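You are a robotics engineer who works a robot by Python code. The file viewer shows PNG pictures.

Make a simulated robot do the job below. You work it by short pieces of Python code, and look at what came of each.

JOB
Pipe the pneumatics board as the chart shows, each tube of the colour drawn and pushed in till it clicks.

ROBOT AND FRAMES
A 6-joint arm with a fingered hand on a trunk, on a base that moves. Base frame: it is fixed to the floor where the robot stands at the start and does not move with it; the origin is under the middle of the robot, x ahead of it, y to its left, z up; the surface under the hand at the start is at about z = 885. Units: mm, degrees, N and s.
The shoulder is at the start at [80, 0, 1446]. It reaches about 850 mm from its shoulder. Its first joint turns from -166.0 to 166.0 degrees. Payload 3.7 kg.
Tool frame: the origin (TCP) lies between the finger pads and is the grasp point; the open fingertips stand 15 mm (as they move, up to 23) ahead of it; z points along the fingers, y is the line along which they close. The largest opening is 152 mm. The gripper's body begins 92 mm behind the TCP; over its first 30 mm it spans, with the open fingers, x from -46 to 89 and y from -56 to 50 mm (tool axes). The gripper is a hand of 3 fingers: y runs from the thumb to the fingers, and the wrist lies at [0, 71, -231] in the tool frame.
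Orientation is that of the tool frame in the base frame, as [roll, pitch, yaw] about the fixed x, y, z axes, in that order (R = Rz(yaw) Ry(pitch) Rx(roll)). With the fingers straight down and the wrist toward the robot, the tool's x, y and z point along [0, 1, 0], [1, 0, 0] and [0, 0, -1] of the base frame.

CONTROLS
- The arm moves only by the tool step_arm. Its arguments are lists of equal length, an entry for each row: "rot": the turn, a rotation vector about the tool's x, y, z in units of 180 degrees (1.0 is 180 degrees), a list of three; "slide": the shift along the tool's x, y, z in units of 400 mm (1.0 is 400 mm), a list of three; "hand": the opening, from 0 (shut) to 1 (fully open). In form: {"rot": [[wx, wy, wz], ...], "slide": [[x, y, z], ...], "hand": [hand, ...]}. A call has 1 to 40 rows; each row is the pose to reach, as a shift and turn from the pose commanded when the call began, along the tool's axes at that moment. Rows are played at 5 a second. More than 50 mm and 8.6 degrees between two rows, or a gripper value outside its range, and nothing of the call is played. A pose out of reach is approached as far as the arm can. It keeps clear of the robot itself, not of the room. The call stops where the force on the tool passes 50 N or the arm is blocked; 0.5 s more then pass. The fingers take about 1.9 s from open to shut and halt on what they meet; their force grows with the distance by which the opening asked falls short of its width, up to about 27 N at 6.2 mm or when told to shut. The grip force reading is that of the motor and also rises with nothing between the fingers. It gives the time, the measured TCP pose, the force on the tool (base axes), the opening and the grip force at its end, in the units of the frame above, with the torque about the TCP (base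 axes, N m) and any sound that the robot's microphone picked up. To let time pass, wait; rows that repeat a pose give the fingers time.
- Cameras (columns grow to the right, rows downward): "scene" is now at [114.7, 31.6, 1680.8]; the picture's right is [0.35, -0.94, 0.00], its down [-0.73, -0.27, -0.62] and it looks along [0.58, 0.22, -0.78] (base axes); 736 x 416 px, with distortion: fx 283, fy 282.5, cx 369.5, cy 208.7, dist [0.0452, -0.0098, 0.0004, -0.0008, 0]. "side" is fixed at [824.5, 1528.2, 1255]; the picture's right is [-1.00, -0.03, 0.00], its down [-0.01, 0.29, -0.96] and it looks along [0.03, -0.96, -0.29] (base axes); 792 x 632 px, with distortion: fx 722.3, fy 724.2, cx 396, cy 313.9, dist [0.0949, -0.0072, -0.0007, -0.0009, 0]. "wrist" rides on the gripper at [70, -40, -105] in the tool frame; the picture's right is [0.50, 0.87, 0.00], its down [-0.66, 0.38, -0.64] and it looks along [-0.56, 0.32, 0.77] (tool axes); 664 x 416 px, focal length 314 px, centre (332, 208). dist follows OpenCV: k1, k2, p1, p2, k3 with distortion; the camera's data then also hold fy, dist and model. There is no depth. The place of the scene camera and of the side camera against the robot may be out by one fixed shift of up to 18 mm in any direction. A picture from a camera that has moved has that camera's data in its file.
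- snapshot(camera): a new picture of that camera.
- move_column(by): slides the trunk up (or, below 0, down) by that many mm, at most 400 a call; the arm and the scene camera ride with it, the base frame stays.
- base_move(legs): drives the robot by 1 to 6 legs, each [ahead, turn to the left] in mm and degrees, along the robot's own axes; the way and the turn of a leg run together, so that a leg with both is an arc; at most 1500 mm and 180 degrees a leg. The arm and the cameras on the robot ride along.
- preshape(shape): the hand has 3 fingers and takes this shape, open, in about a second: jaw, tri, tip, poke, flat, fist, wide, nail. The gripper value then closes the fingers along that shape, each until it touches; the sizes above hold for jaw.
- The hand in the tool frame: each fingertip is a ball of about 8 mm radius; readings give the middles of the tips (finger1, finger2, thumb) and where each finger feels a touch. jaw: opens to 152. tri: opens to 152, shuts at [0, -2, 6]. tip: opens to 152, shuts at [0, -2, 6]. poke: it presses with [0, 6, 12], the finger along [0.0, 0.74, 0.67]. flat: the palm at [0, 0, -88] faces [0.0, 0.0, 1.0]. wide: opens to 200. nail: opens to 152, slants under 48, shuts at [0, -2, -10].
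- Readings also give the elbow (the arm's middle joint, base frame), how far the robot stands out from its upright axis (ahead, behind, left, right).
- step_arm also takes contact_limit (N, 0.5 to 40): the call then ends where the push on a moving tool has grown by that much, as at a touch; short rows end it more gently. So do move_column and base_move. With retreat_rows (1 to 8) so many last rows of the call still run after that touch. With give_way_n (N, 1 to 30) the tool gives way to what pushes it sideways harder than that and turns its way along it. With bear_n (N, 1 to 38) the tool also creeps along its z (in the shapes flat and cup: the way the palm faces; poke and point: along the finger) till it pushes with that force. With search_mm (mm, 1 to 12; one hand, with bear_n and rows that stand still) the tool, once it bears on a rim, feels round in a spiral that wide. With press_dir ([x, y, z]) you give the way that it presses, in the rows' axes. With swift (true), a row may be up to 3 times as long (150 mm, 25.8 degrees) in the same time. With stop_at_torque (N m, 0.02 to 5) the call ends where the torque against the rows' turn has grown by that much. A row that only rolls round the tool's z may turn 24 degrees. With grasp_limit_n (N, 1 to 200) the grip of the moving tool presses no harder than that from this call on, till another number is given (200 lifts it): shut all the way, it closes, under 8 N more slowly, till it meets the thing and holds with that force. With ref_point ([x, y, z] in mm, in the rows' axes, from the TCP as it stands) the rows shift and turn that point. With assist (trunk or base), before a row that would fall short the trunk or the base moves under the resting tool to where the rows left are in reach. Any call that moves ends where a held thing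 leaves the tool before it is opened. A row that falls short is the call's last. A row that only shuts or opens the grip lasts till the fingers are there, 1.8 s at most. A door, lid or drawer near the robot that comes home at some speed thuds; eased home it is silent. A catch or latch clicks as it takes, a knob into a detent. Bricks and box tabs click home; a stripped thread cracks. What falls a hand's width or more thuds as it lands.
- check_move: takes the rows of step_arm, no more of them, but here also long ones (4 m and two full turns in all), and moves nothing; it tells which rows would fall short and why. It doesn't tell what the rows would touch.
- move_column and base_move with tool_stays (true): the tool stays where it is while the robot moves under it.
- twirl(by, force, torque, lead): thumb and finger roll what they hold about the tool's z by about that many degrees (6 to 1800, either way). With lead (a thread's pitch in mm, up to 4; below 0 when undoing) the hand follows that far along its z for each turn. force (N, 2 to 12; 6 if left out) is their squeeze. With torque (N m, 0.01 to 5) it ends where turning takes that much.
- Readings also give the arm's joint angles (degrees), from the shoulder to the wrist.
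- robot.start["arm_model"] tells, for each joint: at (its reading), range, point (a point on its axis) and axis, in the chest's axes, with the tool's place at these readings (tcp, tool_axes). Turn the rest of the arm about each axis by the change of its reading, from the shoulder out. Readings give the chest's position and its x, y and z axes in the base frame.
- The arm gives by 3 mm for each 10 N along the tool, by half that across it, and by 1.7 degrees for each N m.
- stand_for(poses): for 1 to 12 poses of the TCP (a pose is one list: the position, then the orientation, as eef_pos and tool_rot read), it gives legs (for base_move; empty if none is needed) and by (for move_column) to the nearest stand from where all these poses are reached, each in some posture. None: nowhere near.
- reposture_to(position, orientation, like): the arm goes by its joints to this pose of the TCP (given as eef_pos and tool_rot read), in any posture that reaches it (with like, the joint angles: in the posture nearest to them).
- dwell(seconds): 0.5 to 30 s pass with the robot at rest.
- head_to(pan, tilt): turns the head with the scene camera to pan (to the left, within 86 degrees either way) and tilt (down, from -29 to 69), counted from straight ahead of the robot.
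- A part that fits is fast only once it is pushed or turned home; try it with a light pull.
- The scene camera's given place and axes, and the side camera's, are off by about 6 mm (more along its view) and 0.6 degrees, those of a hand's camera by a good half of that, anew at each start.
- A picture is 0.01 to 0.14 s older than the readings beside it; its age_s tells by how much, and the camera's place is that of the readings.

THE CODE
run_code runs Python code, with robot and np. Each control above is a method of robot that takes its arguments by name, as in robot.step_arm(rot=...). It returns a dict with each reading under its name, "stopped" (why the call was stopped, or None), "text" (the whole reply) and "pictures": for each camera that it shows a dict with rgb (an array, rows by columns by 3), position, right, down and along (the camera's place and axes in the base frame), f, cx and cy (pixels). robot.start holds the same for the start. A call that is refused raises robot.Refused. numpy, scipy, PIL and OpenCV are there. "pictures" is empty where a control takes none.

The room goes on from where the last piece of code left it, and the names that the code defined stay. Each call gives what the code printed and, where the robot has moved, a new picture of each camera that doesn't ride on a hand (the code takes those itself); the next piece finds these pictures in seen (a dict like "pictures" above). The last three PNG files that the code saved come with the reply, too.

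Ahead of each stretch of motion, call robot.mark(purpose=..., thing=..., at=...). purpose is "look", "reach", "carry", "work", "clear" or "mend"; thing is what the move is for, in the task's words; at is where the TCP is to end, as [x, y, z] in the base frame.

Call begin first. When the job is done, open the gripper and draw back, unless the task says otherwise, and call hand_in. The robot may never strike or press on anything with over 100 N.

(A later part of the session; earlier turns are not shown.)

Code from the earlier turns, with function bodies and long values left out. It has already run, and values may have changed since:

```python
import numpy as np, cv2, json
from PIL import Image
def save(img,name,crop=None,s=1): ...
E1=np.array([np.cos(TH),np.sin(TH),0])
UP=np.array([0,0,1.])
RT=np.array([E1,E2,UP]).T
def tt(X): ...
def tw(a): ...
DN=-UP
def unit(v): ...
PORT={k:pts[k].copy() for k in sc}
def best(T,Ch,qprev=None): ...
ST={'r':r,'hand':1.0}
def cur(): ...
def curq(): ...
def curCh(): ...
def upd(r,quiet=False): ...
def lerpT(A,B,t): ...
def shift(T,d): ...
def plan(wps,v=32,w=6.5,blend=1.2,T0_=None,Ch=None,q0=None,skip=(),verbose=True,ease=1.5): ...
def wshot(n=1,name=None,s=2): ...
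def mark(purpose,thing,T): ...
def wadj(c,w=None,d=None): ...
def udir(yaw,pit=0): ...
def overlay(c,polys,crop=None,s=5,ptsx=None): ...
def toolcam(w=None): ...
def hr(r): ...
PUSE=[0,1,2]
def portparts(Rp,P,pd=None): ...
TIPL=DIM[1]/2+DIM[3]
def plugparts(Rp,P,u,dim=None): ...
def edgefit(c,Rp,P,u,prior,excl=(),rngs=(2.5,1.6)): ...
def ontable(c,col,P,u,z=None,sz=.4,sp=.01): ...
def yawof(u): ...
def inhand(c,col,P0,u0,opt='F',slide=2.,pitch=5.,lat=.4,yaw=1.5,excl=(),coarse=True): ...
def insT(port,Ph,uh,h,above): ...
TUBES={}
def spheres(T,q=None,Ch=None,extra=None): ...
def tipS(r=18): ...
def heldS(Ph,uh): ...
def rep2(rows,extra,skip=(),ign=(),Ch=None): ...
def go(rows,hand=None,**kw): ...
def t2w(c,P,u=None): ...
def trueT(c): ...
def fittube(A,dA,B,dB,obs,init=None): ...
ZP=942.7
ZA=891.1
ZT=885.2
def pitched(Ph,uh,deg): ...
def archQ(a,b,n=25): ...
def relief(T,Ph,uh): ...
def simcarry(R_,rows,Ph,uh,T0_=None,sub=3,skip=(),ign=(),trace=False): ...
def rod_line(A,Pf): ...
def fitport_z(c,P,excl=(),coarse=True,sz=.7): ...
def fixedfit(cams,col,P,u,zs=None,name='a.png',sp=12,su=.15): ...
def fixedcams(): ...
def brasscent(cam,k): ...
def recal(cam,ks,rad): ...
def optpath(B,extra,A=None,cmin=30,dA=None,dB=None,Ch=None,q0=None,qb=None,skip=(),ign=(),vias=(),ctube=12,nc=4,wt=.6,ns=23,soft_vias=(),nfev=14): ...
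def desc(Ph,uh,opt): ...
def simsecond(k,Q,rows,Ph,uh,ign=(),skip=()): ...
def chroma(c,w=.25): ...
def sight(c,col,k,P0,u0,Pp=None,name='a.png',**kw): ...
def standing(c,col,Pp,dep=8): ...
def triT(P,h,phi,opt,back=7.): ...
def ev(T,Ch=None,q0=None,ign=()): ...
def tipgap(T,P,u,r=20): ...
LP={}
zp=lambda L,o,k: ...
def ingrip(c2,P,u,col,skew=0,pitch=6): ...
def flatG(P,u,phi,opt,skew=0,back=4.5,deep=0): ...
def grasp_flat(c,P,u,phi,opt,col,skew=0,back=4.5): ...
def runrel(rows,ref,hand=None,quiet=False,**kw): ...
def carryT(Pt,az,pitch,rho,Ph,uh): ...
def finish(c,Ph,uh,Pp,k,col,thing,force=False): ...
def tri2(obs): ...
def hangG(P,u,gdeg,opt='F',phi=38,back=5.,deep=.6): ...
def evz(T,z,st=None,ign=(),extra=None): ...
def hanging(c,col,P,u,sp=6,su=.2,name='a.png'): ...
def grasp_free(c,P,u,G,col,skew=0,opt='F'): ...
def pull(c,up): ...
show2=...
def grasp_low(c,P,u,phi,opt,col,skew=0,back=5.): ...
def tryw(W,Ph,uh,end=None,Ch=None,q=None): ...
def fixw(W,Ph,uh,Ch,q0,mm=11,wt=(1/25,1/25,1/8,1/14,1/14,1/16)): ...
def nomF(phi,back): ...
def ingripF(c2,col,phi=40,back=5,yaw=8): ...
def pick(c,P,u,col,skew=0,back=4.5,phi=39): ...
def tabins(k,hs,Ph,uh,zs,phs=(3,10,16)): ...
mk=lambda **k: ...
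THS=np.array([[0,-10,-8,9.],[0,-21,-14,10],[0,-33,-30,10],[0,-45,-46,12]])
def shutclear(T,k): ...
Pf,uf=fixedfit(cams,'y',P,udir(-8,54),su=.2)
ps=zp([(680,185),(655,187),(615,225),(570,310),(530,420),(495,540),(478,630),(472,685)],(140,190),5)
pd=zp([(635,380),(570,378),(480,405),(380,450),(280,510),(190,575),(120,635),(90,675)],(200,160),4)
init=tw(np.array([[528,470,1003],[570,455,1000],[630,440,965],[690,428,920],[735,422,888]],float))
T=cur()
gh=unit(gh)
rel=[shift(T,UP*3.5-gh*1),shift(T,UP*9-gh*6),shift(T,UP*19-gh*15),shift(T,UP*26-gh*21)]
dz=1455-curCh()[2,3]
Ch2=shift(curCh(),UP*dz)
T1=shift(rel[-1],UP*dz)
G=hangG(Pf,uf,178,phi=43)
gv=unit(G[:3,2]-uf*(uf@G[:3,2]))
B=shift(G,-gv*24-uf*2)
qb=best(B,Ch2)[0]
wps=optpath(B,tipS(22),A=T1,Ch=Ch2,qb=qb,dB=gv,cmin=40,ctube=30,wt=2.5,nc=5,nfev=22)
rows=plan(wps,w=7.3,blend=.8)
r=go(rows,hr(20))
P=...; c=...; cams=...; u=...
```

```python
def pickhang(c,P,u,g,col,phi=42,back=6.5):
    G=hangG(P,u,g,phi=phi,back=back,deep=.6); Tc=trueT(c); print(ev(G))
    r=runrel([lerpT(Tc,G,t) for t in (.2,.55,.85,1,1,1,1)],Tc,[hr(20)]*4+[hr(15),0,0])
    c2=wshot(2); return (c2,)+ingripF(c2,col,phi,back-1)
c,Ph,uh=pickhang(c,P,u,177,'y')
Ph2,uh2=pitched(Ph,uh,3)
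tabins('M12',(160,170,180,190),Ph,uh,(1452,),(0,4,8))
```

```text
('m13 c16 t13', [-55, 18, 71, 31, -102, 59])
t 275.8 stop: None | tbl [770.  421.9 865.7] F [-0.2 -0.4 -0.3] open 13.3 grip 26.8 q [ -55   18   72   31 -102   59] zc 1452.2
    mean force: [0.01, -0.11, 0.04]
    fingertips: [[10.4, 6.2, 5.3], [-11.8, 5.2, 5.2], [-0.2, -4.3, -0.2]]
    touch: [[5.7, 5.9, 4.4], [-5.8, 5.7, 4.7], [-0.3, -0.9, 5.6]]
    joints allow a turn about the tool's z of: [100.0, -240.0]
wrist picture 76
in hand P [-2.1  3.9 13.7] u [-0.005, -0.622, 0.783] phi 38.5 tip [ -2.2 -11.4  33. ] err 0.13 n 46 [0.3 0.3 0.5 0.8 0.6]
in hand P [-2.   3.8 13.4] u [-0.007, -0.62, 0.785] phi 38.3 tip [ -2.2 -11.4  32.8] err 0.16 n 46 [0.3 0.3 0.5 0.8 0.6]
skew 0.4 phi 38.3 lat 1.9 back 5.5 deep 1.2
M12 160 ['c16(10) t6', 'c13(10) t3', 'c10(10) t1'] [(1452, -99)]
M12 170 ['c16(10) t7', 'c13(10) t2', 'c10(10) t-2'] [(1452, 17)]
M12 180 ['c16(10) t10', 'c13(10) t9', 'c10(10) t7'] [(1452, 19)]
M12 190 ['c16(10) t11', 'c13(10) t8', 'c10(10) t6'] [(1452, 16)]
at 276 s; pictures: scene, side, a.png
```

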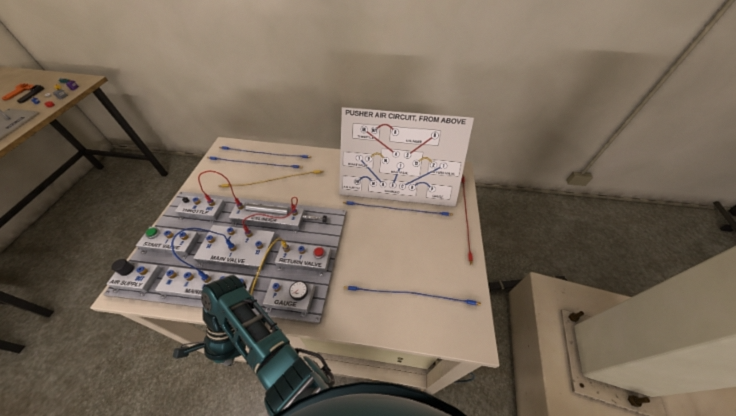

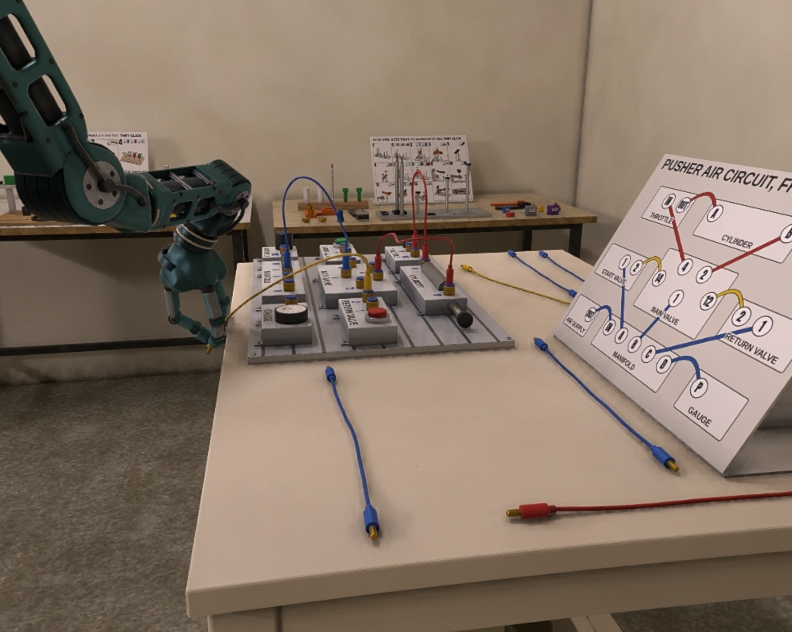

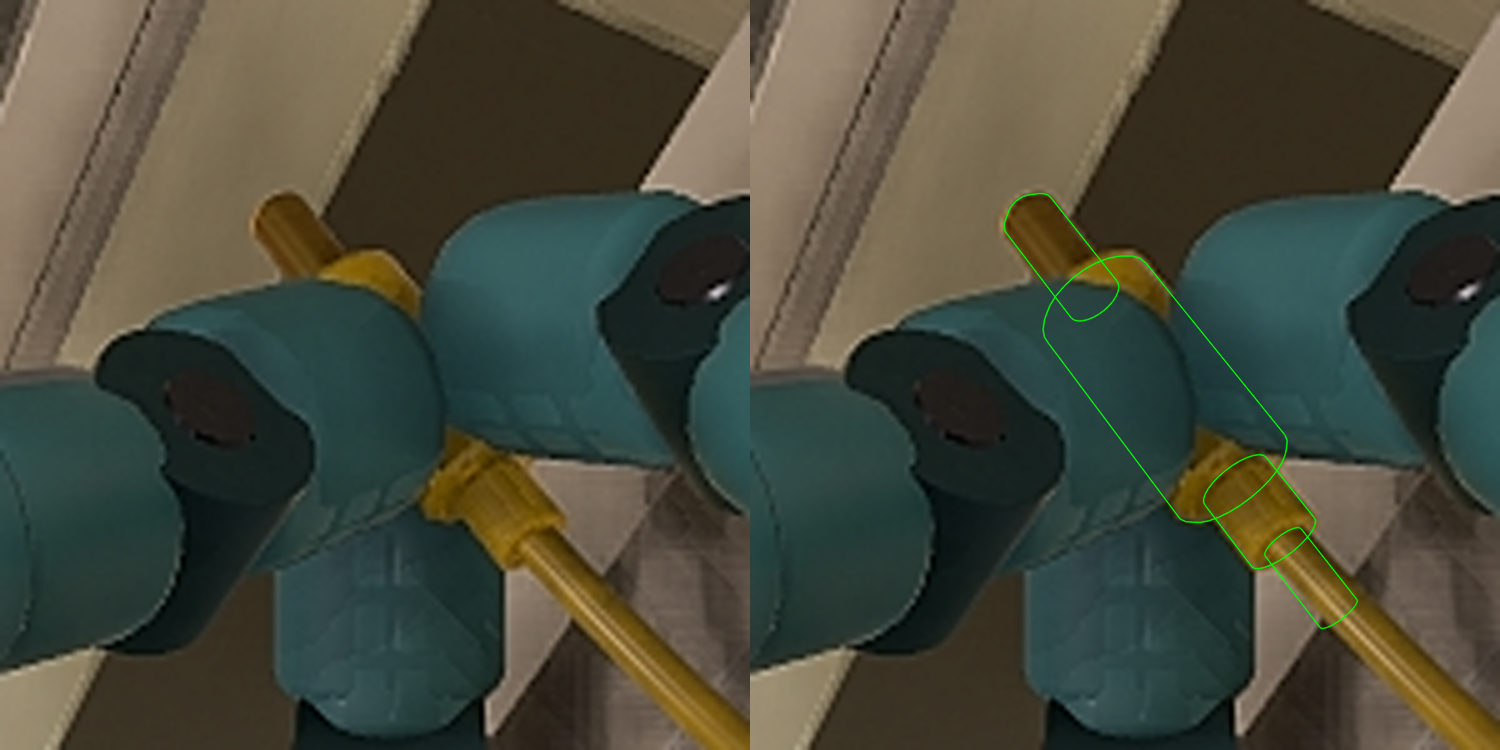

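```python
print(ST['r']['touch'])
def touchK(u):
    t=ST['r']['touch']
    if isinstance(t,str) or t[0] is None or t[1] is None or len(np.ravel(t[0]))<3 or len(np.ravel(t[1]))<3: return None
    a,b=np.array(t[0],float),np.array(t[1],float); g=unit(np.array([0,0,1.])-u*u[2]); half=np.linalg.norm(a-b)/2
    return (a+b)/2+g*(1.3 if half<5.45 else .6)
def inhandK(c,col,P0,u0,K,sl=.6,sg=.7):
    Rp=toolcam(); cc=chroma(c); s=unit(np.cross(u0,[0,0,1.])); g=np.cross(s,u0)
    def pr(P,u):
        d=(P-K)-u*((P-K)@u); return np.r_[d@s/sl,d@g/sg,(P-P0)@u0/4,np.degrees(u@s)/6,np.degrees(u@g)/9]
    P,u=P0,u0
    for i in range(2): P,u,e,n,sd_=edgefit(cc,Rp,P,u,pr)
    print('in hand P',P,'u',np.round(u,3).tolist(),'tip',P+u*TIPL,'err %.2f n %d'%(e,n),sd_); desc(P,u,'F'); return P,u
K=touchK(uh); print(K)
cp=toolcam()[1]; 
for sl in (.5,3):
    Ph_,uh_=inhandK(c,'y',Ph+unit(cp-Ph)*3.5,uh,K,sl,sl*1.2)
    if sl==.5: Ph3,uh3=Ph_,uh_
Image.fromarray(np.concatenate([overlay(c,plugparts(toolcam(),Ph,uh),(285,130,385,240),7),overlay(c,plugparts(toolcam(),Ph3,uh3),(285,130,385,240),7)],1)).save('a.png')
```

```text
[[5.7, 5.9, 4.4], [-5.8, 5.7, 4.7], [-0.3, -0.9, 5.6]]
[-0.   6.3  4.9]
in hand P [-0.1  2.4 10.4] u [-0.039, -0.579, 0.814] tip [ -1.1 -11.8  30.5] err 0.11 n 46 [0.3 0.2 0.5 0.6 0.5]
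skew 2.2 phi 35.4 lat -0.2 back 3.8 deep 4.4
in hand P [0.4 2.1 9.6] u [-0.046, -0.57, 0.821] tip [ -0.7 -11.9  29.8] err 0.09 n 47 [0.8 0.5 1.3 1.  0.8]
skew 2.6 phi 34.8 lat -0.7 back 3.2 deep 5.2
at 276 s; pictures: a.png
```

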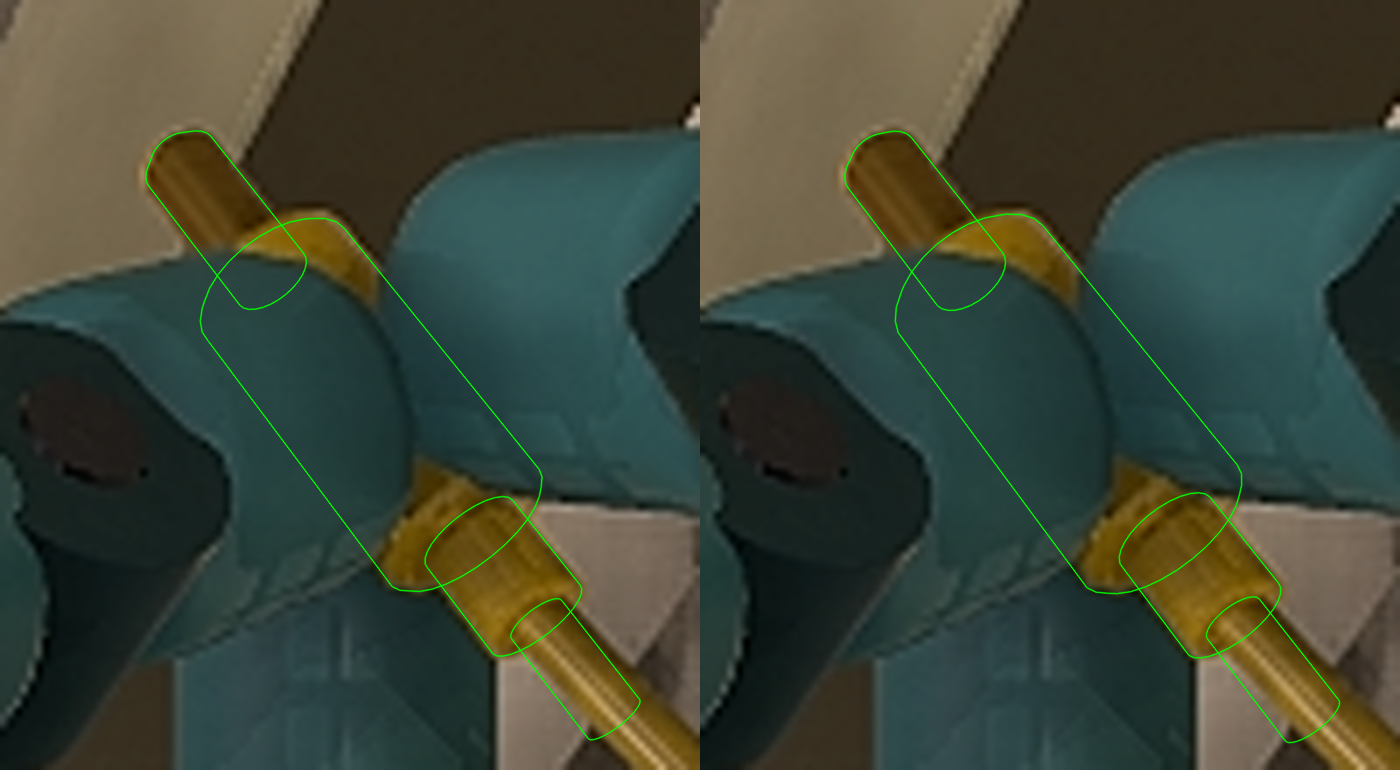

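```python
Ph,uh=Ph3,uh3
def sight(c,col,k,P0,u0,Pp=None,name='a.png',coarse=True,**kw):
    PUSE[:]=[0,1,2]; K=touchK(u0); cc=chroma(c)
    Ph,uh=inhand(cc,col,P0,u0,pitch=9,yaw=5,lat=1.,slide=2.5) if coarse else (P0,u0)
    Ph,uh=inhandK(c,col,Ph,uh,K) if K is not None else inhand(cc,col,Ph,uh,pitch=8,yaw=5,lat=1.,slide=2.5,coarse=False)
    ex=plugparts(toolcam(),Ph,uh)
    Pp,e,n=fitport_z(c,PORT[k] if Pp is None else np.r_[Pp[:2],ZP],ex[:3],coarse=Pp is None)
    tip,uw=t2w(c,Ph+uh*TIPL,uh); print('port',tt(Pp),'map',tt(PORT[k]),'err %.2f n %d'%(e,n),'| tip-port',(tip-Pp)@RT,'tilt',np.degrees(uw@RT)[:2])
    if name:
        pl_=portparts(wadj(c),Pp); m=np.concatenate(ex[:3]+pl_[:2]).mean(0).astype(int); cr=(m[0]-65,m[1]-65,m[0]+65,m[1]+65)
        Image.fromarray(np.concatenate([overlay(c,[],cr,5),overlay(c,ex[:3]+pl_[1:4],cr,5)],1)).save(name)
    return Ph,uh,Pp
def ingripF(c2,col,phi=40,back=5,yaw=8):
    PUSE[:]=[0,1,2]; cc=chroma(c2); P0,u0=nomF(phi,back); K=touchK(u0)
    if K is not None: P0=K+u0*((P0-K)@u0)
    Ph,uh=inhand(cc,col,P0,u0,pitch=8,yaw=yaw,lat=1.,slide=4)
    if K is not None: Ph,uh=inhandK(c2,col,Ph,uh,K)
    Image.fromarray(np.concatenate([overlay(c2,[],(255,110,405,260),5),overlay(c2,plugparts(toolcam(),Ph,uh),(255,110,405,260),5)],1)).save('a.png'); return Ph,uh
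for h in (165,175,185,195): T=insT(PORT['M12'],Ph,uh,h,-15); print(h,ev(T,ign=('y',)),ev(shift(T,UP*26),ign=('y',)))
Hv=insT(PORT['M12'],Ph,uh,178,11)
wps=optpath(Hv,heldS(Ph,uh),dA=UP+E1*.25,dB=DN,skip=('M12',),ign=('y',),cmin=28,ctube=20,wt=1.5,nc=5)
rows=plan(wps,v=30,blend=1.0,skip=('M12',)); rep2(rows,heldS(Ph,uh),('M12',),('y',))
R2_=simsecond('R2',TUBES['y'],rows,Ph,uh,ign=('y',),skip=('M12',))
```

```text
165 ('m10 c31 t14', [-48, 51, 30, 5, -81, 65]) ('m21 c53 t14', [-48, 48, 41, 5, -89, 66])
175 ('m20 c31 t16', [-47, 46, 41, 5, -87, 55]) ('m20 c49 t21', [-47, 45, 49, 5, -94, 56])
185 ('m23 c31 t16', [-46, 42, 48, 5, -92, 44]) ('m17 c49 t19', [-46, 42, 54, 5, -98, 45])
195 ('m20 c31 t18', [-45, 40, 52, 4, -95, 33]) ('m14 c53 t21', [-45, 40, 58, 4, -101, 33])
rows 15 min margin 7@3 min clear 6@0 max dq 7 max step [32.8  7.1] end q [-47  44  51   5 -95  52]
 path [[772, 422, 868], [776, 405, 910], [736, 383, 951], [686, 375, 983], [629, 377, 1001], [584, 383, 1006], [543, 391, 998], [530, 393, 985]]
 clear [6, 18, 25, 30, 34, 30, 27, 27, 28, 40, 48, 48, 41, 31, 29]
 tubes [139, 134, 117, 96, 74, 60, 56, 50, 41, 31, 25, 23, 22, 21, 21]
 span,gap,top [(262, 33, 1003), (263, 33, 1004), (257, 33, 1013), (241, 31, 1029), (220, 30, 1049), (200, 29, 1066), (180, 29, 1081), (157, 28, 1095), (139, 28, 1103), (124, 28, 1108), (112, 29, 1111), (102, 30, 1113), (93, 29, 1112), (87, 28, 1108), (86, 28, 1107)]
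at 276 s; pictures: none, as the robot has not moved
```

```python
mark('carry','yellow tube to main valve port 12',Hv)
r=go(rows,0)
if r and not r['stopped']:
    c=wshot(3); Ph,uh,Pp=sight(c,'y','M12',Ph,uh)
```

```text
t 279.3 stop: None | tbl [530.9 393.4 987.3] F [-0.7  0.2 -0.6] open 12.1 grip 27.1 q [-47  43  52   5 -96  52] zc 1452.2
    fingertips: [[11.0, 6.3, 5.3], [-11.8, 5.2, 5.2], [0.8, -4.9, 1.5]]
    touch: [[5.8, 5.8, 4.8], [-6.1, 5.9, 4.2], [0.1, 0.0, 4.4]]
    joints allow a turn about the tool's z of: [110.0, -40.0]
wrist picture 77
in hand P [ 0.   2.4 10.6] u [-0.035, -0.547, 0.836] phi 33.2 tip [ -0.8 -11.1  31.2] err 0.10 n 43 [0.3 0.2 0.6 0.6 0.5]
in hand P [-0.1  2.5 10.9] u [-0.033, -0.549, 0.835] tip [ -1.  -11.1  31.5] err 0.10 n 41 [0.3 0.2 0.6 0.6 0.5]
skew 1.9 phi 33.3 lat -0.1 back 4.0 deep 4.3
port [521.4 392.6 941.9] map [521.9 393.4 942.7] err 0.16 n 127 | tip-port [-0.4  0.8 11.9] tilt [-2.5  0. ]
at 279 s; pictures: scene, side, a.png
```

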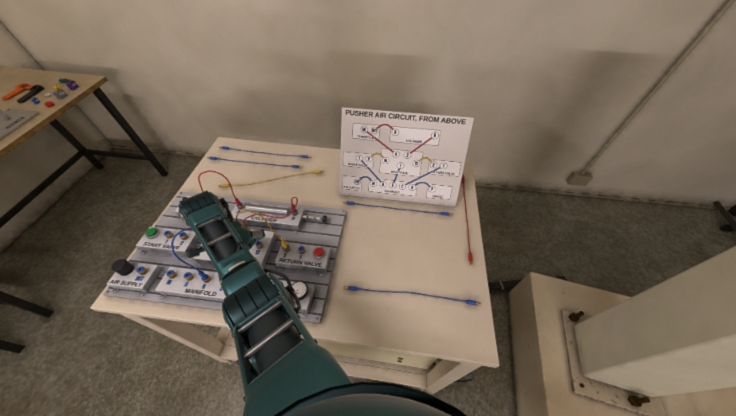

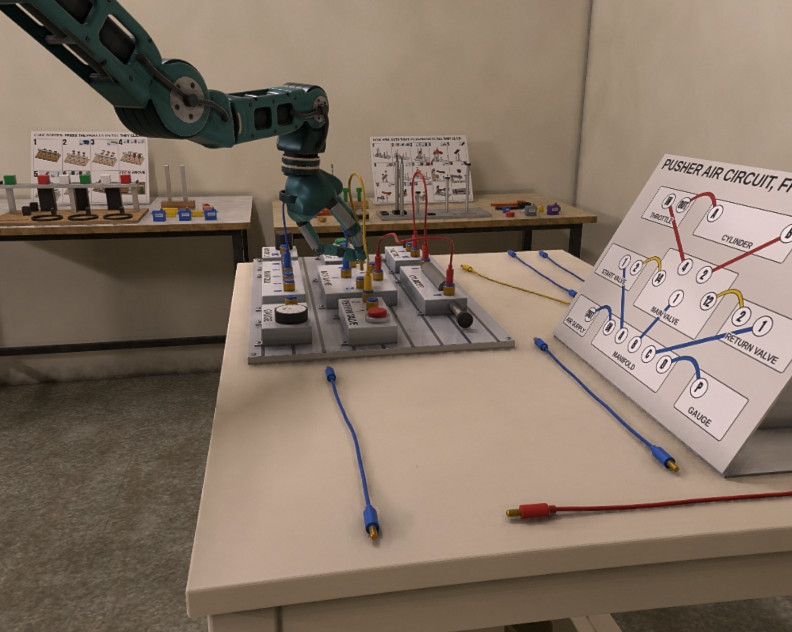

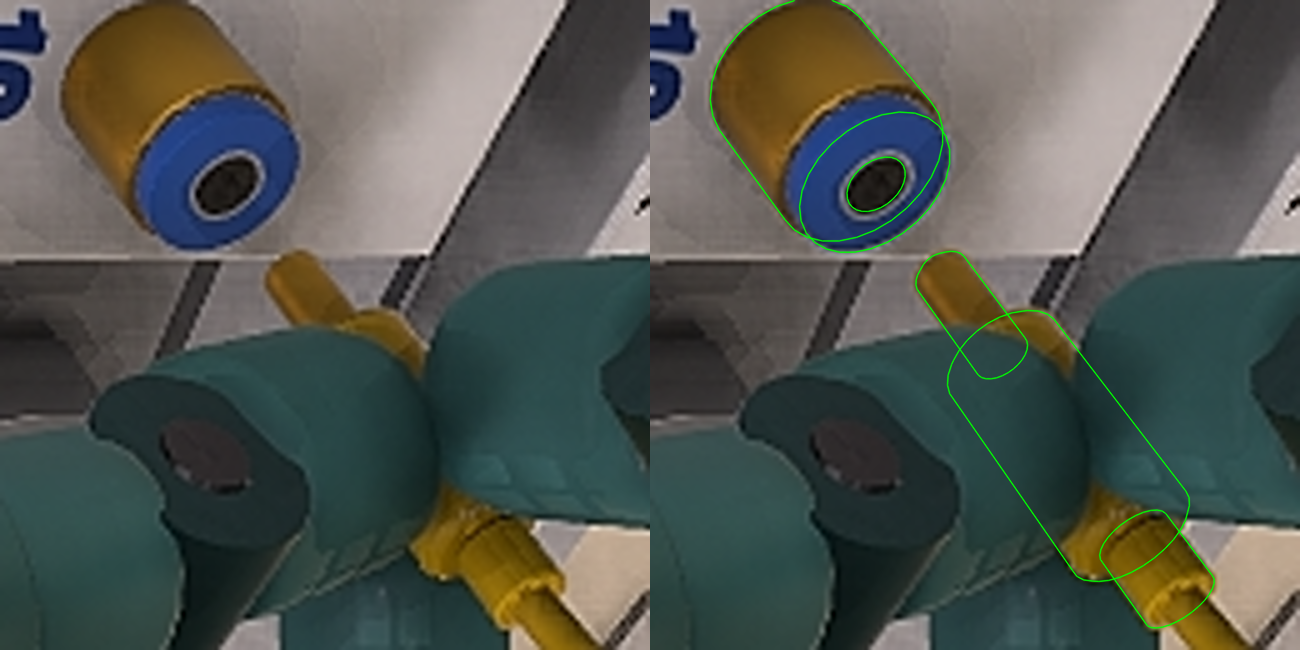

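```python
c,Ph,uh,Pp,ok=finish(c,Ph,uh,Pp,'M12','y','yellow tube into main valve port 12')
```

```text
t 281.5 stop: stopped in row 9: the force on the tool changed by as much as was asked; the commanded pose now lies on the row's line, as far along as the tool got | tbl [530.4 392.6 968.2] F [0.9 0.  0.5] open 11.5 grip 27.4 q [-47  46  42   6 -91  52] zc 1452.7
    fingertips: [[11.0, 6.3, 5.3], [-10.9, 5.8, 4.1], [-0.3, -5.6, 1.8]]
    touch: [[6.0, 6.4, 4.2], [-5.9, 5.5, 5.0], [-0.3, -1.1, 4.8]]
    joints allow a turn about the tool's z of: [110.0, -20.0]
    stopped in row 9: the force on the tool changed by as much as was asked; the commanded pose now lies on the row's line, as far along as the tool got
wrist picture 78
stem depth about 6.8
t 282.9 stop: None | tbl [532.2 391.1 956.4] F [ 6.1  3.7 13.8] open 13.8 grip 26.3 q [-47  47  37   6 -86  51] zc 1452.8
    fingertips: [[9.4, 4.4, 3.5], [-10.9, 5.8, 4.1], [0.7, 0.1, -2.2]]
    touch: [[5.5, 6.0, 4.9], [-6.2, 7.4, 5.7], [1.1, 3.4, 2.9]]
    joints allow a turn about the tool's z of: [110.0, -10.0]
    heard: snap
wrist picture 79
moved [  1.2  -1.3 -11. ]
t 284.0 stop: None | tbl [532.1 391.5 957.6] F [ 3.4 -0.5 -3.3] open 12.7 grip 27.4 q [-47  47  38   7 -88  51] zc 1452.4
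    fingertips: [[9.4, 4.4, 3.5], [-10.3, 6.5, 4.2], [0.4, 1.1, -2.6]]
    touch: [[4.5, 7.7, 5.9], [-5.7, 7.7, 6.8], [1.9, 4.3, 5.0]]
    joints allow a turn about the tool's z of: [110.0, -10.0]
wrist picture 80
moved [1.  1.4 0.9]
seated True
at 284 s; pictures: scene, side, b.png
```

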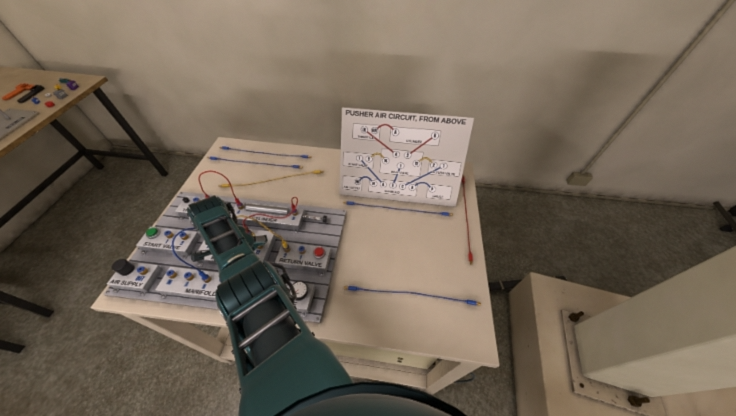

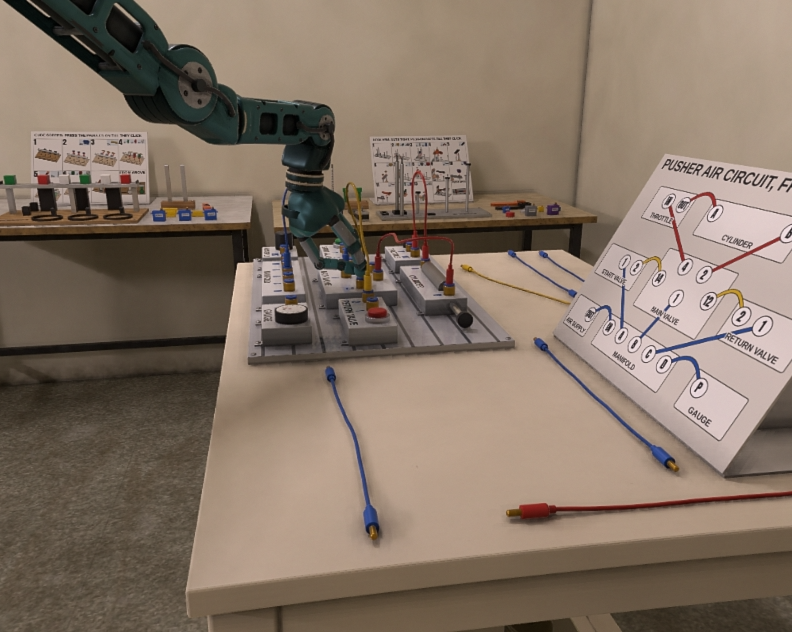

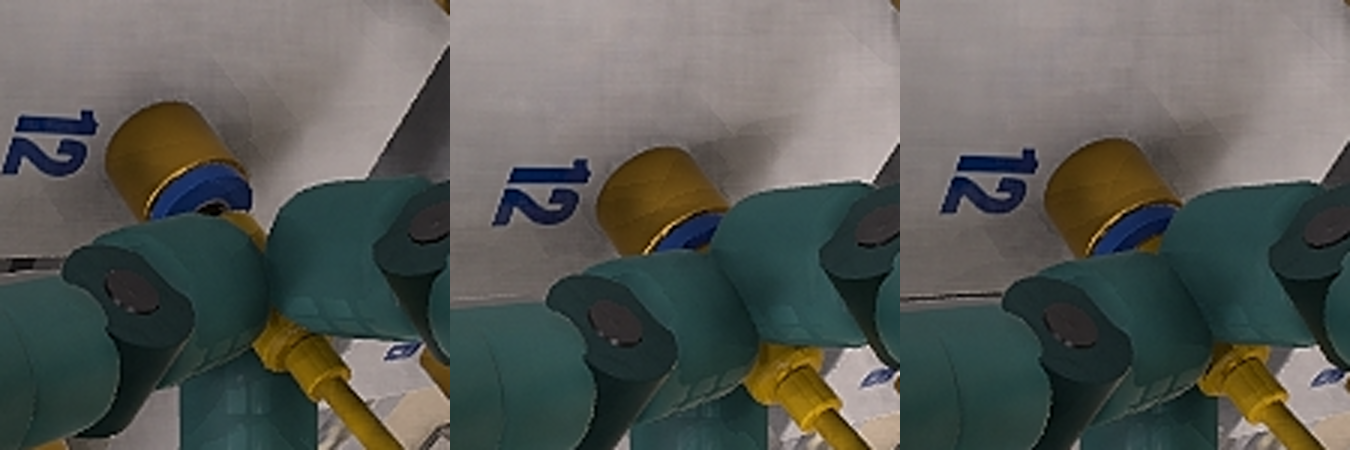

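```python
TUBES.pop('y'); TUBES['y1']=archQ('R2','M12')
def btnclear(T,extra):
    P_,R_=spheres(T,extra=extra); A_=tt(P_); return min((np.sqrt(np.maximum(np.hypot(A_[:,0]-x,A_[:,1]-y)-17,0)**2+np.maximum(A_[:,2]-942,0)**2)-R_).min() for x,y in ((523,576),(520,60)))
for h in (-58,-50,-42,-34):
    o=[]
    for phi in (46,52,59):
        T=insT(PORT['R1'],*nomF(phi,4.5),h,-17); o.append('btn %.0f %s'%(btnclear(T,THS),shutclear(T,'R1')))
    print(h,o)
tabins('R1',(-58,-50,-42,-34),*nomF(42,4.5),(1300,1340,1380,1420,1452),(4,10,17))
tabins('C',(-110,-70,-60,-50),*nomF(42,4.5),(1380,1420,1452),(4,10,17))
tabins('R1',(-150,-135),*nomF(35,4.5),(1420,1452,1475),(0,5,10))
for z in (1380,1420,1452): print(z,[evz(hangG(tw([753.,335,746]),udir(0,88),g),z) for g in (150,165,180)],[evz(flatG(*LP['bA_l'],39,'F',sk),z) for sk in (0,8,16)])
```

```text
-58 ['btn 2 shut c5(46) thumb [12.0, 5.0, 8.0, 18.0] t33', 'btn 2 shut c3(46) thumb [11.0, 3.0, 5.0, 15.0] t38', 'btn 2 shut c3(46) thumb [10.0, 3.0, 4.0, 8.0] t43']
-50 ['btn 8 shut c10(46) thumb [15.0, 10.0, 14.0, 24.0] t28', 'btn 8 shut c8(46) thumb [14.0, 8.0, 12.0, 22.0] t32', 'btn 8 shut c7(46) thumb [13.0, 7.0, 9.0, 15.0] t36']
-42 ['btn 14 shut c14(46) thumb [18.0, 14.0, 21.0, 31.0] t24', 'btn 13 shut c12(46) thumb [17.0, 12.0, 18.0, 28.0] t27', 'btn 13 shut c8(46) thumb [15.0, 8.0, 13.0, 22.0] t31']
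-34 ['btn 19 shut c17(46) thumb [20.0, 17.0, 26.0, 38.0] t18', 'btn 18 shut c13(46) thumb [18.0, 13.0, 22.0, 33.0] t21', 'btn 18 shut c8(46) thumb [15.0, 8.0, 16.0, 28.0] t26']
R1 -58 ['c1(10) t32', 'c1(10) t36', 'c0(10) t41'] [(1300, -4), (1340, 3), (1380, 10), (1420, -99), (1452, -99)]
R1 -50 ['c7(10) t27', 'c4(10) t30', 'c0(10) t34'] [(1300, 0), (1340, 3), (1380, -99), (1420, -99), (1452, -99)]
R1 -42 ['c10(10) t22', 'c6(10) t25', 'c0(10) t29'] [(1300, -99), (1340, -99), (1380, -99), (1420, -99), (1452, -99)]
R1 -34 ['c12(10) t16', 'c8(10) t19', 'c2(10) t24'] [(1300, -99), (1340, -99), (1380, -99), (1420, -99), (1452, -99)]
C -110 ['c-3(10) t46', 'c-2(10) t48', 'c-2(10) t50'] [(1380, -1), (1420, 7), (1452, 13)]
C -70 ['c-1(10) t38', 'c-1(10) t33', 'c0(10) t30'] [(1380, 5), (1420, 12), (1452, 19)]
C -60 ['c5(10) t18', 'c4(10) t11', 'c0(10) t4'] [(1380, 7), (1420, 15), (1452, 17)]
C -50 ['c10(10) t0', 'c5(10) t-8', 'c0(12) t-18'] [(1380, 11), (1420, 4), (1452, -99)]
R1 -150 ['c17(0) t21', 'c13(10) t23', 'c9(10) t24'] [(1420, -8), (1452, -1), (1475, 3)]
R1 -135 ['c13(10) t29', 'c11(10) t30', 'c9(10) t32'] [(1420, -7), (1452, -1), (1475, 4)]
1380 [None, None, None] ['m23 c4', 'm31 c4', 'm40 c4']
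1420 [None, None, None] ['m23 c4', 'm31 c4', 'm40 c4']
1452 [None, None, None] ['m14 c4', 'm29 c4', 'm39 c4']
at 284 s; pictures: none, as the robot has not moved
```

```python
cams=fixedcams(); cams[0]=recal(cams[0],['SUP','IN','A','R1','S1','S2','TI','P'],5)
for nm,col,e,yw in (('bA_r','b',(601,692),-90),('bA_l','b',(598,1024),86)):
    print(nm,end=' '); P_,u_=fixedfit(cams,col,tw([e[0],e[1],ZA]),udir(yw),zs=ZT,name='a.png'); LP[nm]=(np.r_[P_[:2],ZA],udir(yawof(u_)))
save(cams[0]['rgb'],'b.png',(330,260,500,330),7)
Pn,un=LP['bA_l']
G=flatG(Pn,un,39,'F',8); B=shift(G,UP*18); print(ev(B),best(G,curCh()))
def retreat_rows(B,skip,ign=(),qb=None,w=7.3,v=34,**kw):
    T=cur(); gh=T[:3,2].copy(); gh[2]=0; gh=unit(gh)
    rel=[shift(T,UP*1.5-gh*1),shift(T,UP*6-gh*6)]; A_=shift(T,UP*24-gh*20)
    wps=optpath(B,tipS(22),A=A_,dA=UP-gh*.8,qb=qb,ign=ign,**dict(dict(cmin=40,ctube=30,wt=2.5,nc=5,nfev=22),**kw))
    rows=rel+plan([A_]+wps,T0_=rel[-1],blend=.8,skip=skip,w=w,v=v); rep2(rows,tipS(20),skip,ign); return rows
rows=retreat_rows(B,('M12',),qb=best(B,curCh())[0],dB=DN,cmin=50)
```

```text
recal 5 [-7.75, 3.55, 0.79, 0.06, 0.1, -0.08] res 0.11
recal 5 [-0.45, 0.51, 0.72, 0.01, -0.03, 0.01] res 0.12
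bA_r plug at [602.3 687.6 890. ] yaw -89.2 pitch 0.0
bA_l plug at [ 598.7 1021.2  891.7] yaw 86.5 pitch -5.0
('m31 c33 t281', [2, 14, 58, -93, -84, -71]) (array([  2. ,  15.9,  49.7, -93.7, -84.3, -65.4]), np.float64(29.6901559666274))
rows 29 min margin 7@6 min clear 22@28 max dq 11 max step [34.   7.3] end q [  2  14  58 -93 -84 -71]
 path [[533, 391, 959], [563, 393, 997], [579, 472, 1015], [574, 607, 1009], [570, 739, 997], [577, 874, 982], [593, 982, 962], [598, 1015, 931]]
 clear [10, 14, 18, 34, 47, 51, 55, 49, 49, 50, 49, 57, 61, 66, 77, 88, 88, 84, 79, 74, 69, 65, 60, 55, 50, 44, 38, 31, 23, 17, 16]
 tubes [14, 12, 12, 14, 22, 31, 35, 33, 31, 44, 57, 82, 109, 136, 160, 187, 213, 217, 218, 222, 228, 236, 247, 258, 268, 277, 282, 285, 283, 282, 281]
at 284 s; pictures: a.png, b.png
```

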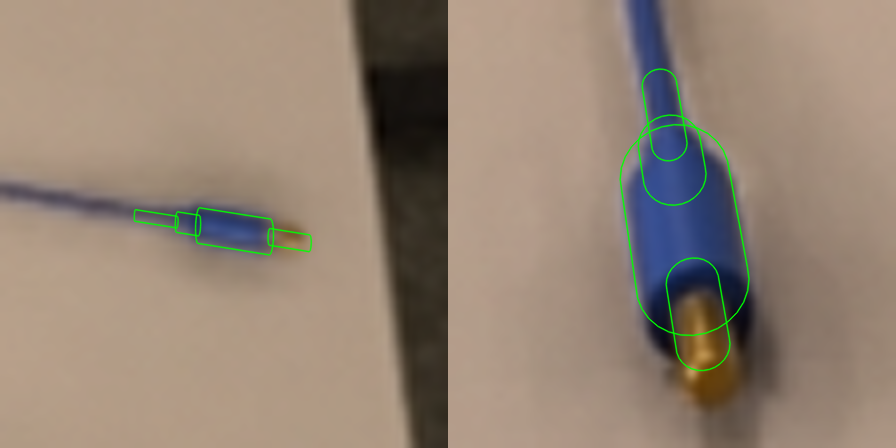

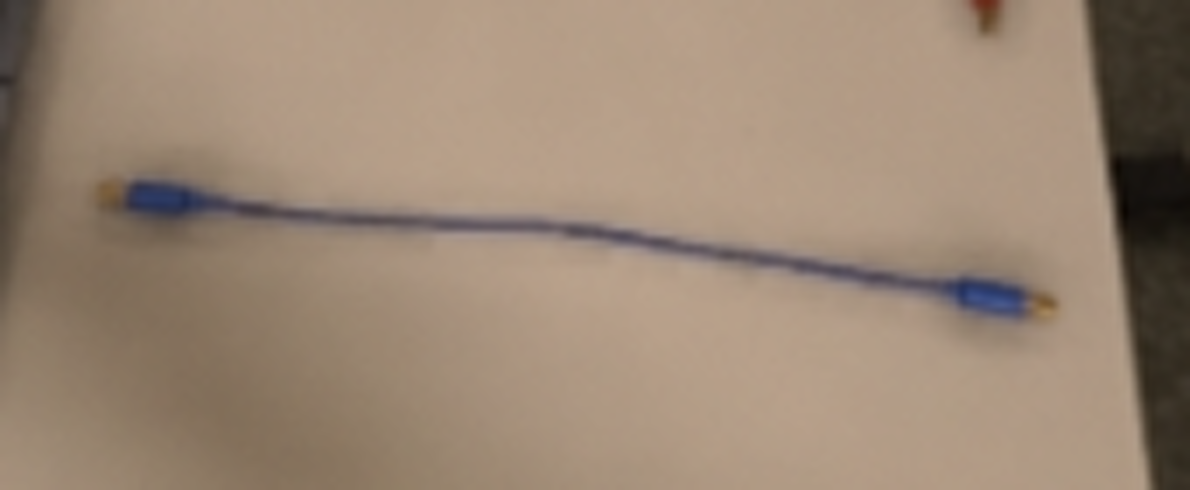

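```python
Q=archQ('R2','M12'); TUBES['y1']=Q+np.outer((Q[:,2]-Q[0,2])/135*30,E1)
rows=retreat_rows(B,('M12',),qb=best(B,curCh())[0],dB=DN,cmin=50,ctube=35)
mark('clear','yellow tube, seated in main valve port 12',rows[3])
mark('reach','blue tube (for return valve 1 to manifold C)',G)
r=go(rows,[hr(16),hr(18)]+[hr(21)]*(len(rows)-2))
if r and not r['stopped']:
    c=wshot(3); P,u=ontable(c,'b',Pn,un); show2(c,P,u)
```

```text
rows 30 min margin 7@7 min clear 22@29 max dq 14 max step [34.   7.3] end q [  2  14  58 -93 -84 -71]
 path [[533, 391, 959], [569, 392, 1000], [595, 497, 1024], [590, 632, 1011], [584, 766, 995], [587, 896, 979], [595, 984, 962], [598, 1015, 937]]
 clear [10, 14, 18, 35, 48, 53, 64, 58, 56, 53, 51, 60, 73, 75, 88, 90, 87, 85, 79, 74, 68, 64, 59, 54, 49, 44, 39, 34, 28, 21, 17, 16]
 tubes [5, 9, 11, 14, 23, 28, 36, 34, 41, 54, 78, 103, 128, 152, 178, 205, 234, 237, 240, 244, 250, 257, 263, 271, 276, 281, 284, 286, 285, 282, 280, 280]
t 290.7 stop: None | tbl [ 595.3 1014.4  921.6] F [-0.7 -0.4 -0.4] open 26.0 grip 0.1 q [  2  14  57 -93 -84 -70] zc 1452.0
    fingertips: [[18.8, 10.5, 6.2], [-18.3, 8.8, 6.4], [-0.3, -21.1, 5.5]]
    joints allow a turn about the tool's z of: [270.0, -70.0]
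wrist picture 81
plug at [ 597.9 1022.8  891.2] yaw 87.9 pitch -0.1 err 0.18 n 58
at 291 s; pictures: scene, side, a.png
```

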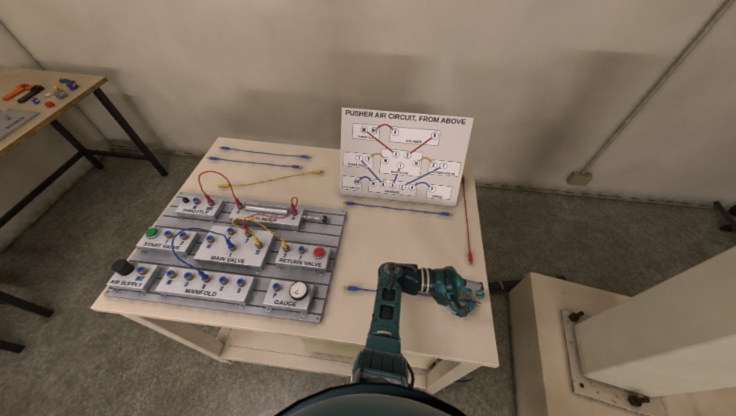

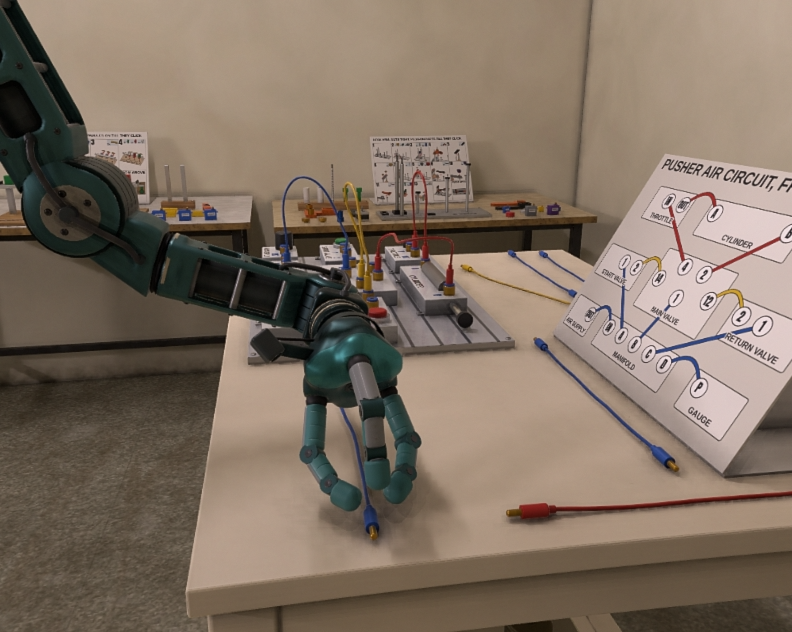

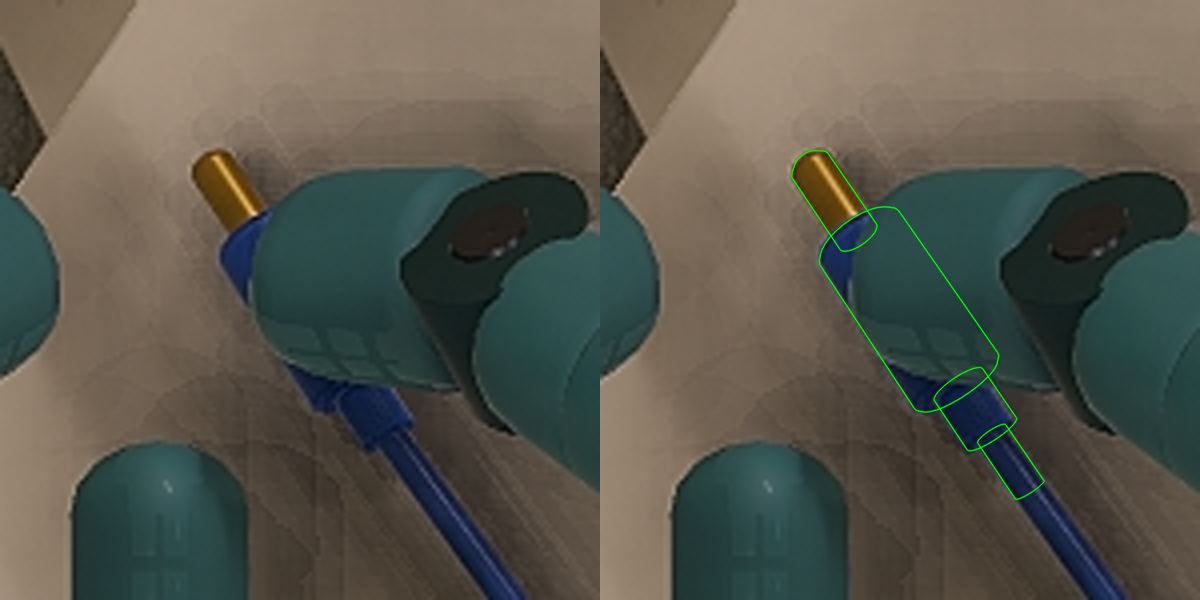

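```python
c,Ph,uh=pick(c,P,u,'b',5,5,39)
Ph2,uh2=pitched(Ph,uh,8)
W=[((592,1000,960),-86,3,-3),((560,900,1110),-72,14,-12),((530,760,1250),-35,22,-38),((590,610,1290),10,22,-62),((690,505,1265),12,28,-62),((708,490,1235),2,34,-55)]
W2=fixw(W,Ph2,uh2,curCh(),curq(),mm=9,wt=(1/10,1/20,1/5,1/14,1/14,1/20)); Ts=tryw(W2,Ph2,uh2)
rows=plan([shift(cur(),UP*8)]+[(T,'J',42) for T in Ts],w=7.5,blend=1.5); rep2(rows,heldS(Ph2,uh2))
A,dA=relief(cur(),Ph,uh); R_=rod_line(A,LP['bA_r'][0]); R_=simcarry(R_,rows,Ph2,uh2,trace=True); print(R_.txt())
print([tt(X[-1]).round().astype(int).tolist() for X in R_.tr[4::2]])
```

```text
('m27 c15 t278', [2, 17, 48, -93, -86, -65])
t 297.5 stop: None | tbl [ 597.9 1015.9  903.2] F [-1.1  0.1  2.8] open 17.6 grip 27.2 q [  2  17  48 -93 -86 -65] zc 1452.0
    mean force: [0.04, 0.06, 2.1]
    fingertips: [[11.5, 6.0, 2.5], [-9.6, 5.4, 2.7], [-0.3, 0.2, -4.6]]
    touch: [[5.9, 8.3, 10.2], [-5.1, 7.0, 9.1], -]
    joints allow a turn about the tool's z of: [270.0, -80.0]
wrist picture 82
in hand P [ 0.8  5.7 13.2] u [0.042, -0.64, 0.767] phi 39.9 tip [  1.9 -10.1  32.1] err 0.12 n 53 [0.3 0.2 0.5 0.7 0.5]
in hand P [ 0.8  5.7 13.3] u [0.043, -0.641, 0.766] tip [  1.9 -10.1  32.2] err 0.12 n 55 [0.3 0.2 0.5 0.7 0.5]
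skew -2.5 phi 39.9 lat -0.5 back 4.2 deep -0.3
((592.0, 1000.0, 960.0), -86.0, 3.0, -3.0) ([3, 9, 86, -78, -81, -96], 34)
((560.0, 900.0, 1110.0), -72.0, 14.0, -12.0) ([-6, 14, 122, -63, -94, -127], 21)
((527.0, 758.0, 1250.0), -41.0, 16.0, -22.0) ([-18, 31, 138, -50, -106, -150], 9)
((587.0, 611.0, 1290.0), 29.0, 24.0, -66.0) ([5, 30, 138, 41, -106, -122], 9)
((684.0, 496.0, 1264.0), 51.0, 28.0, -71.0) ([-14, 25, 138, 42, -106, -120], 9)
((707.0, 474.0, 1235.0), -17.0, 13.0, -35.0) ([-78, 24, 138, -82, -106, -126], 9)
rows 37 min margin 8@28 min clear 5@0 max dq 15 max step [45.9  8.2] end q [ -78   24  138  -82 -106 -126]
 path [[598, 1016, 904], [575, 970, 1019], [539, 841, 1182], [511, 719, 1260], [549, 638, 1282], [658, 516, 1272], [655, 447, 1225], [710, 479, 1246]]
 clear [0, 7, 25, 50, 80, 114, 152, 185, 216, 246, 274, 304, 331, 336, 330, 322, 316, 312, 311, 314, 318, 321, 319, 311, 306, 303, 294, 279, 265, 257, 254, 256, 263, 273, 281, 286, 287]
 free end [[602, 676, 891], [602, 671, 891], [604, 670, 891], [604, 666, 896], [586, 723, 933], [591, 681, 959], [608, 658, 972], [649, 652, 996], [703, 608, 991], [738, 533, 962], [747, 465, 933], [772, 442, 933], [791, 448, 940]]
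[791. 448. 952.] yaw -17 pitch 89 top 1240
[[602, 657, 892], [605, 657, 891], [605, 657, 887], [602, 672, 888], [586, 724, 920], [591, 692, 944], [593, 672, 949], [608, 658, 959], [633, 653, 975], [666, 646, 987], [703, 609, 979], [733, 560, 961], [739, 507, 938], [747, 465, 920], [762, 444, 917], [782, 444, 924], [791, 448, 927]]
at 298 s; pictures: scene, side, a.png
```

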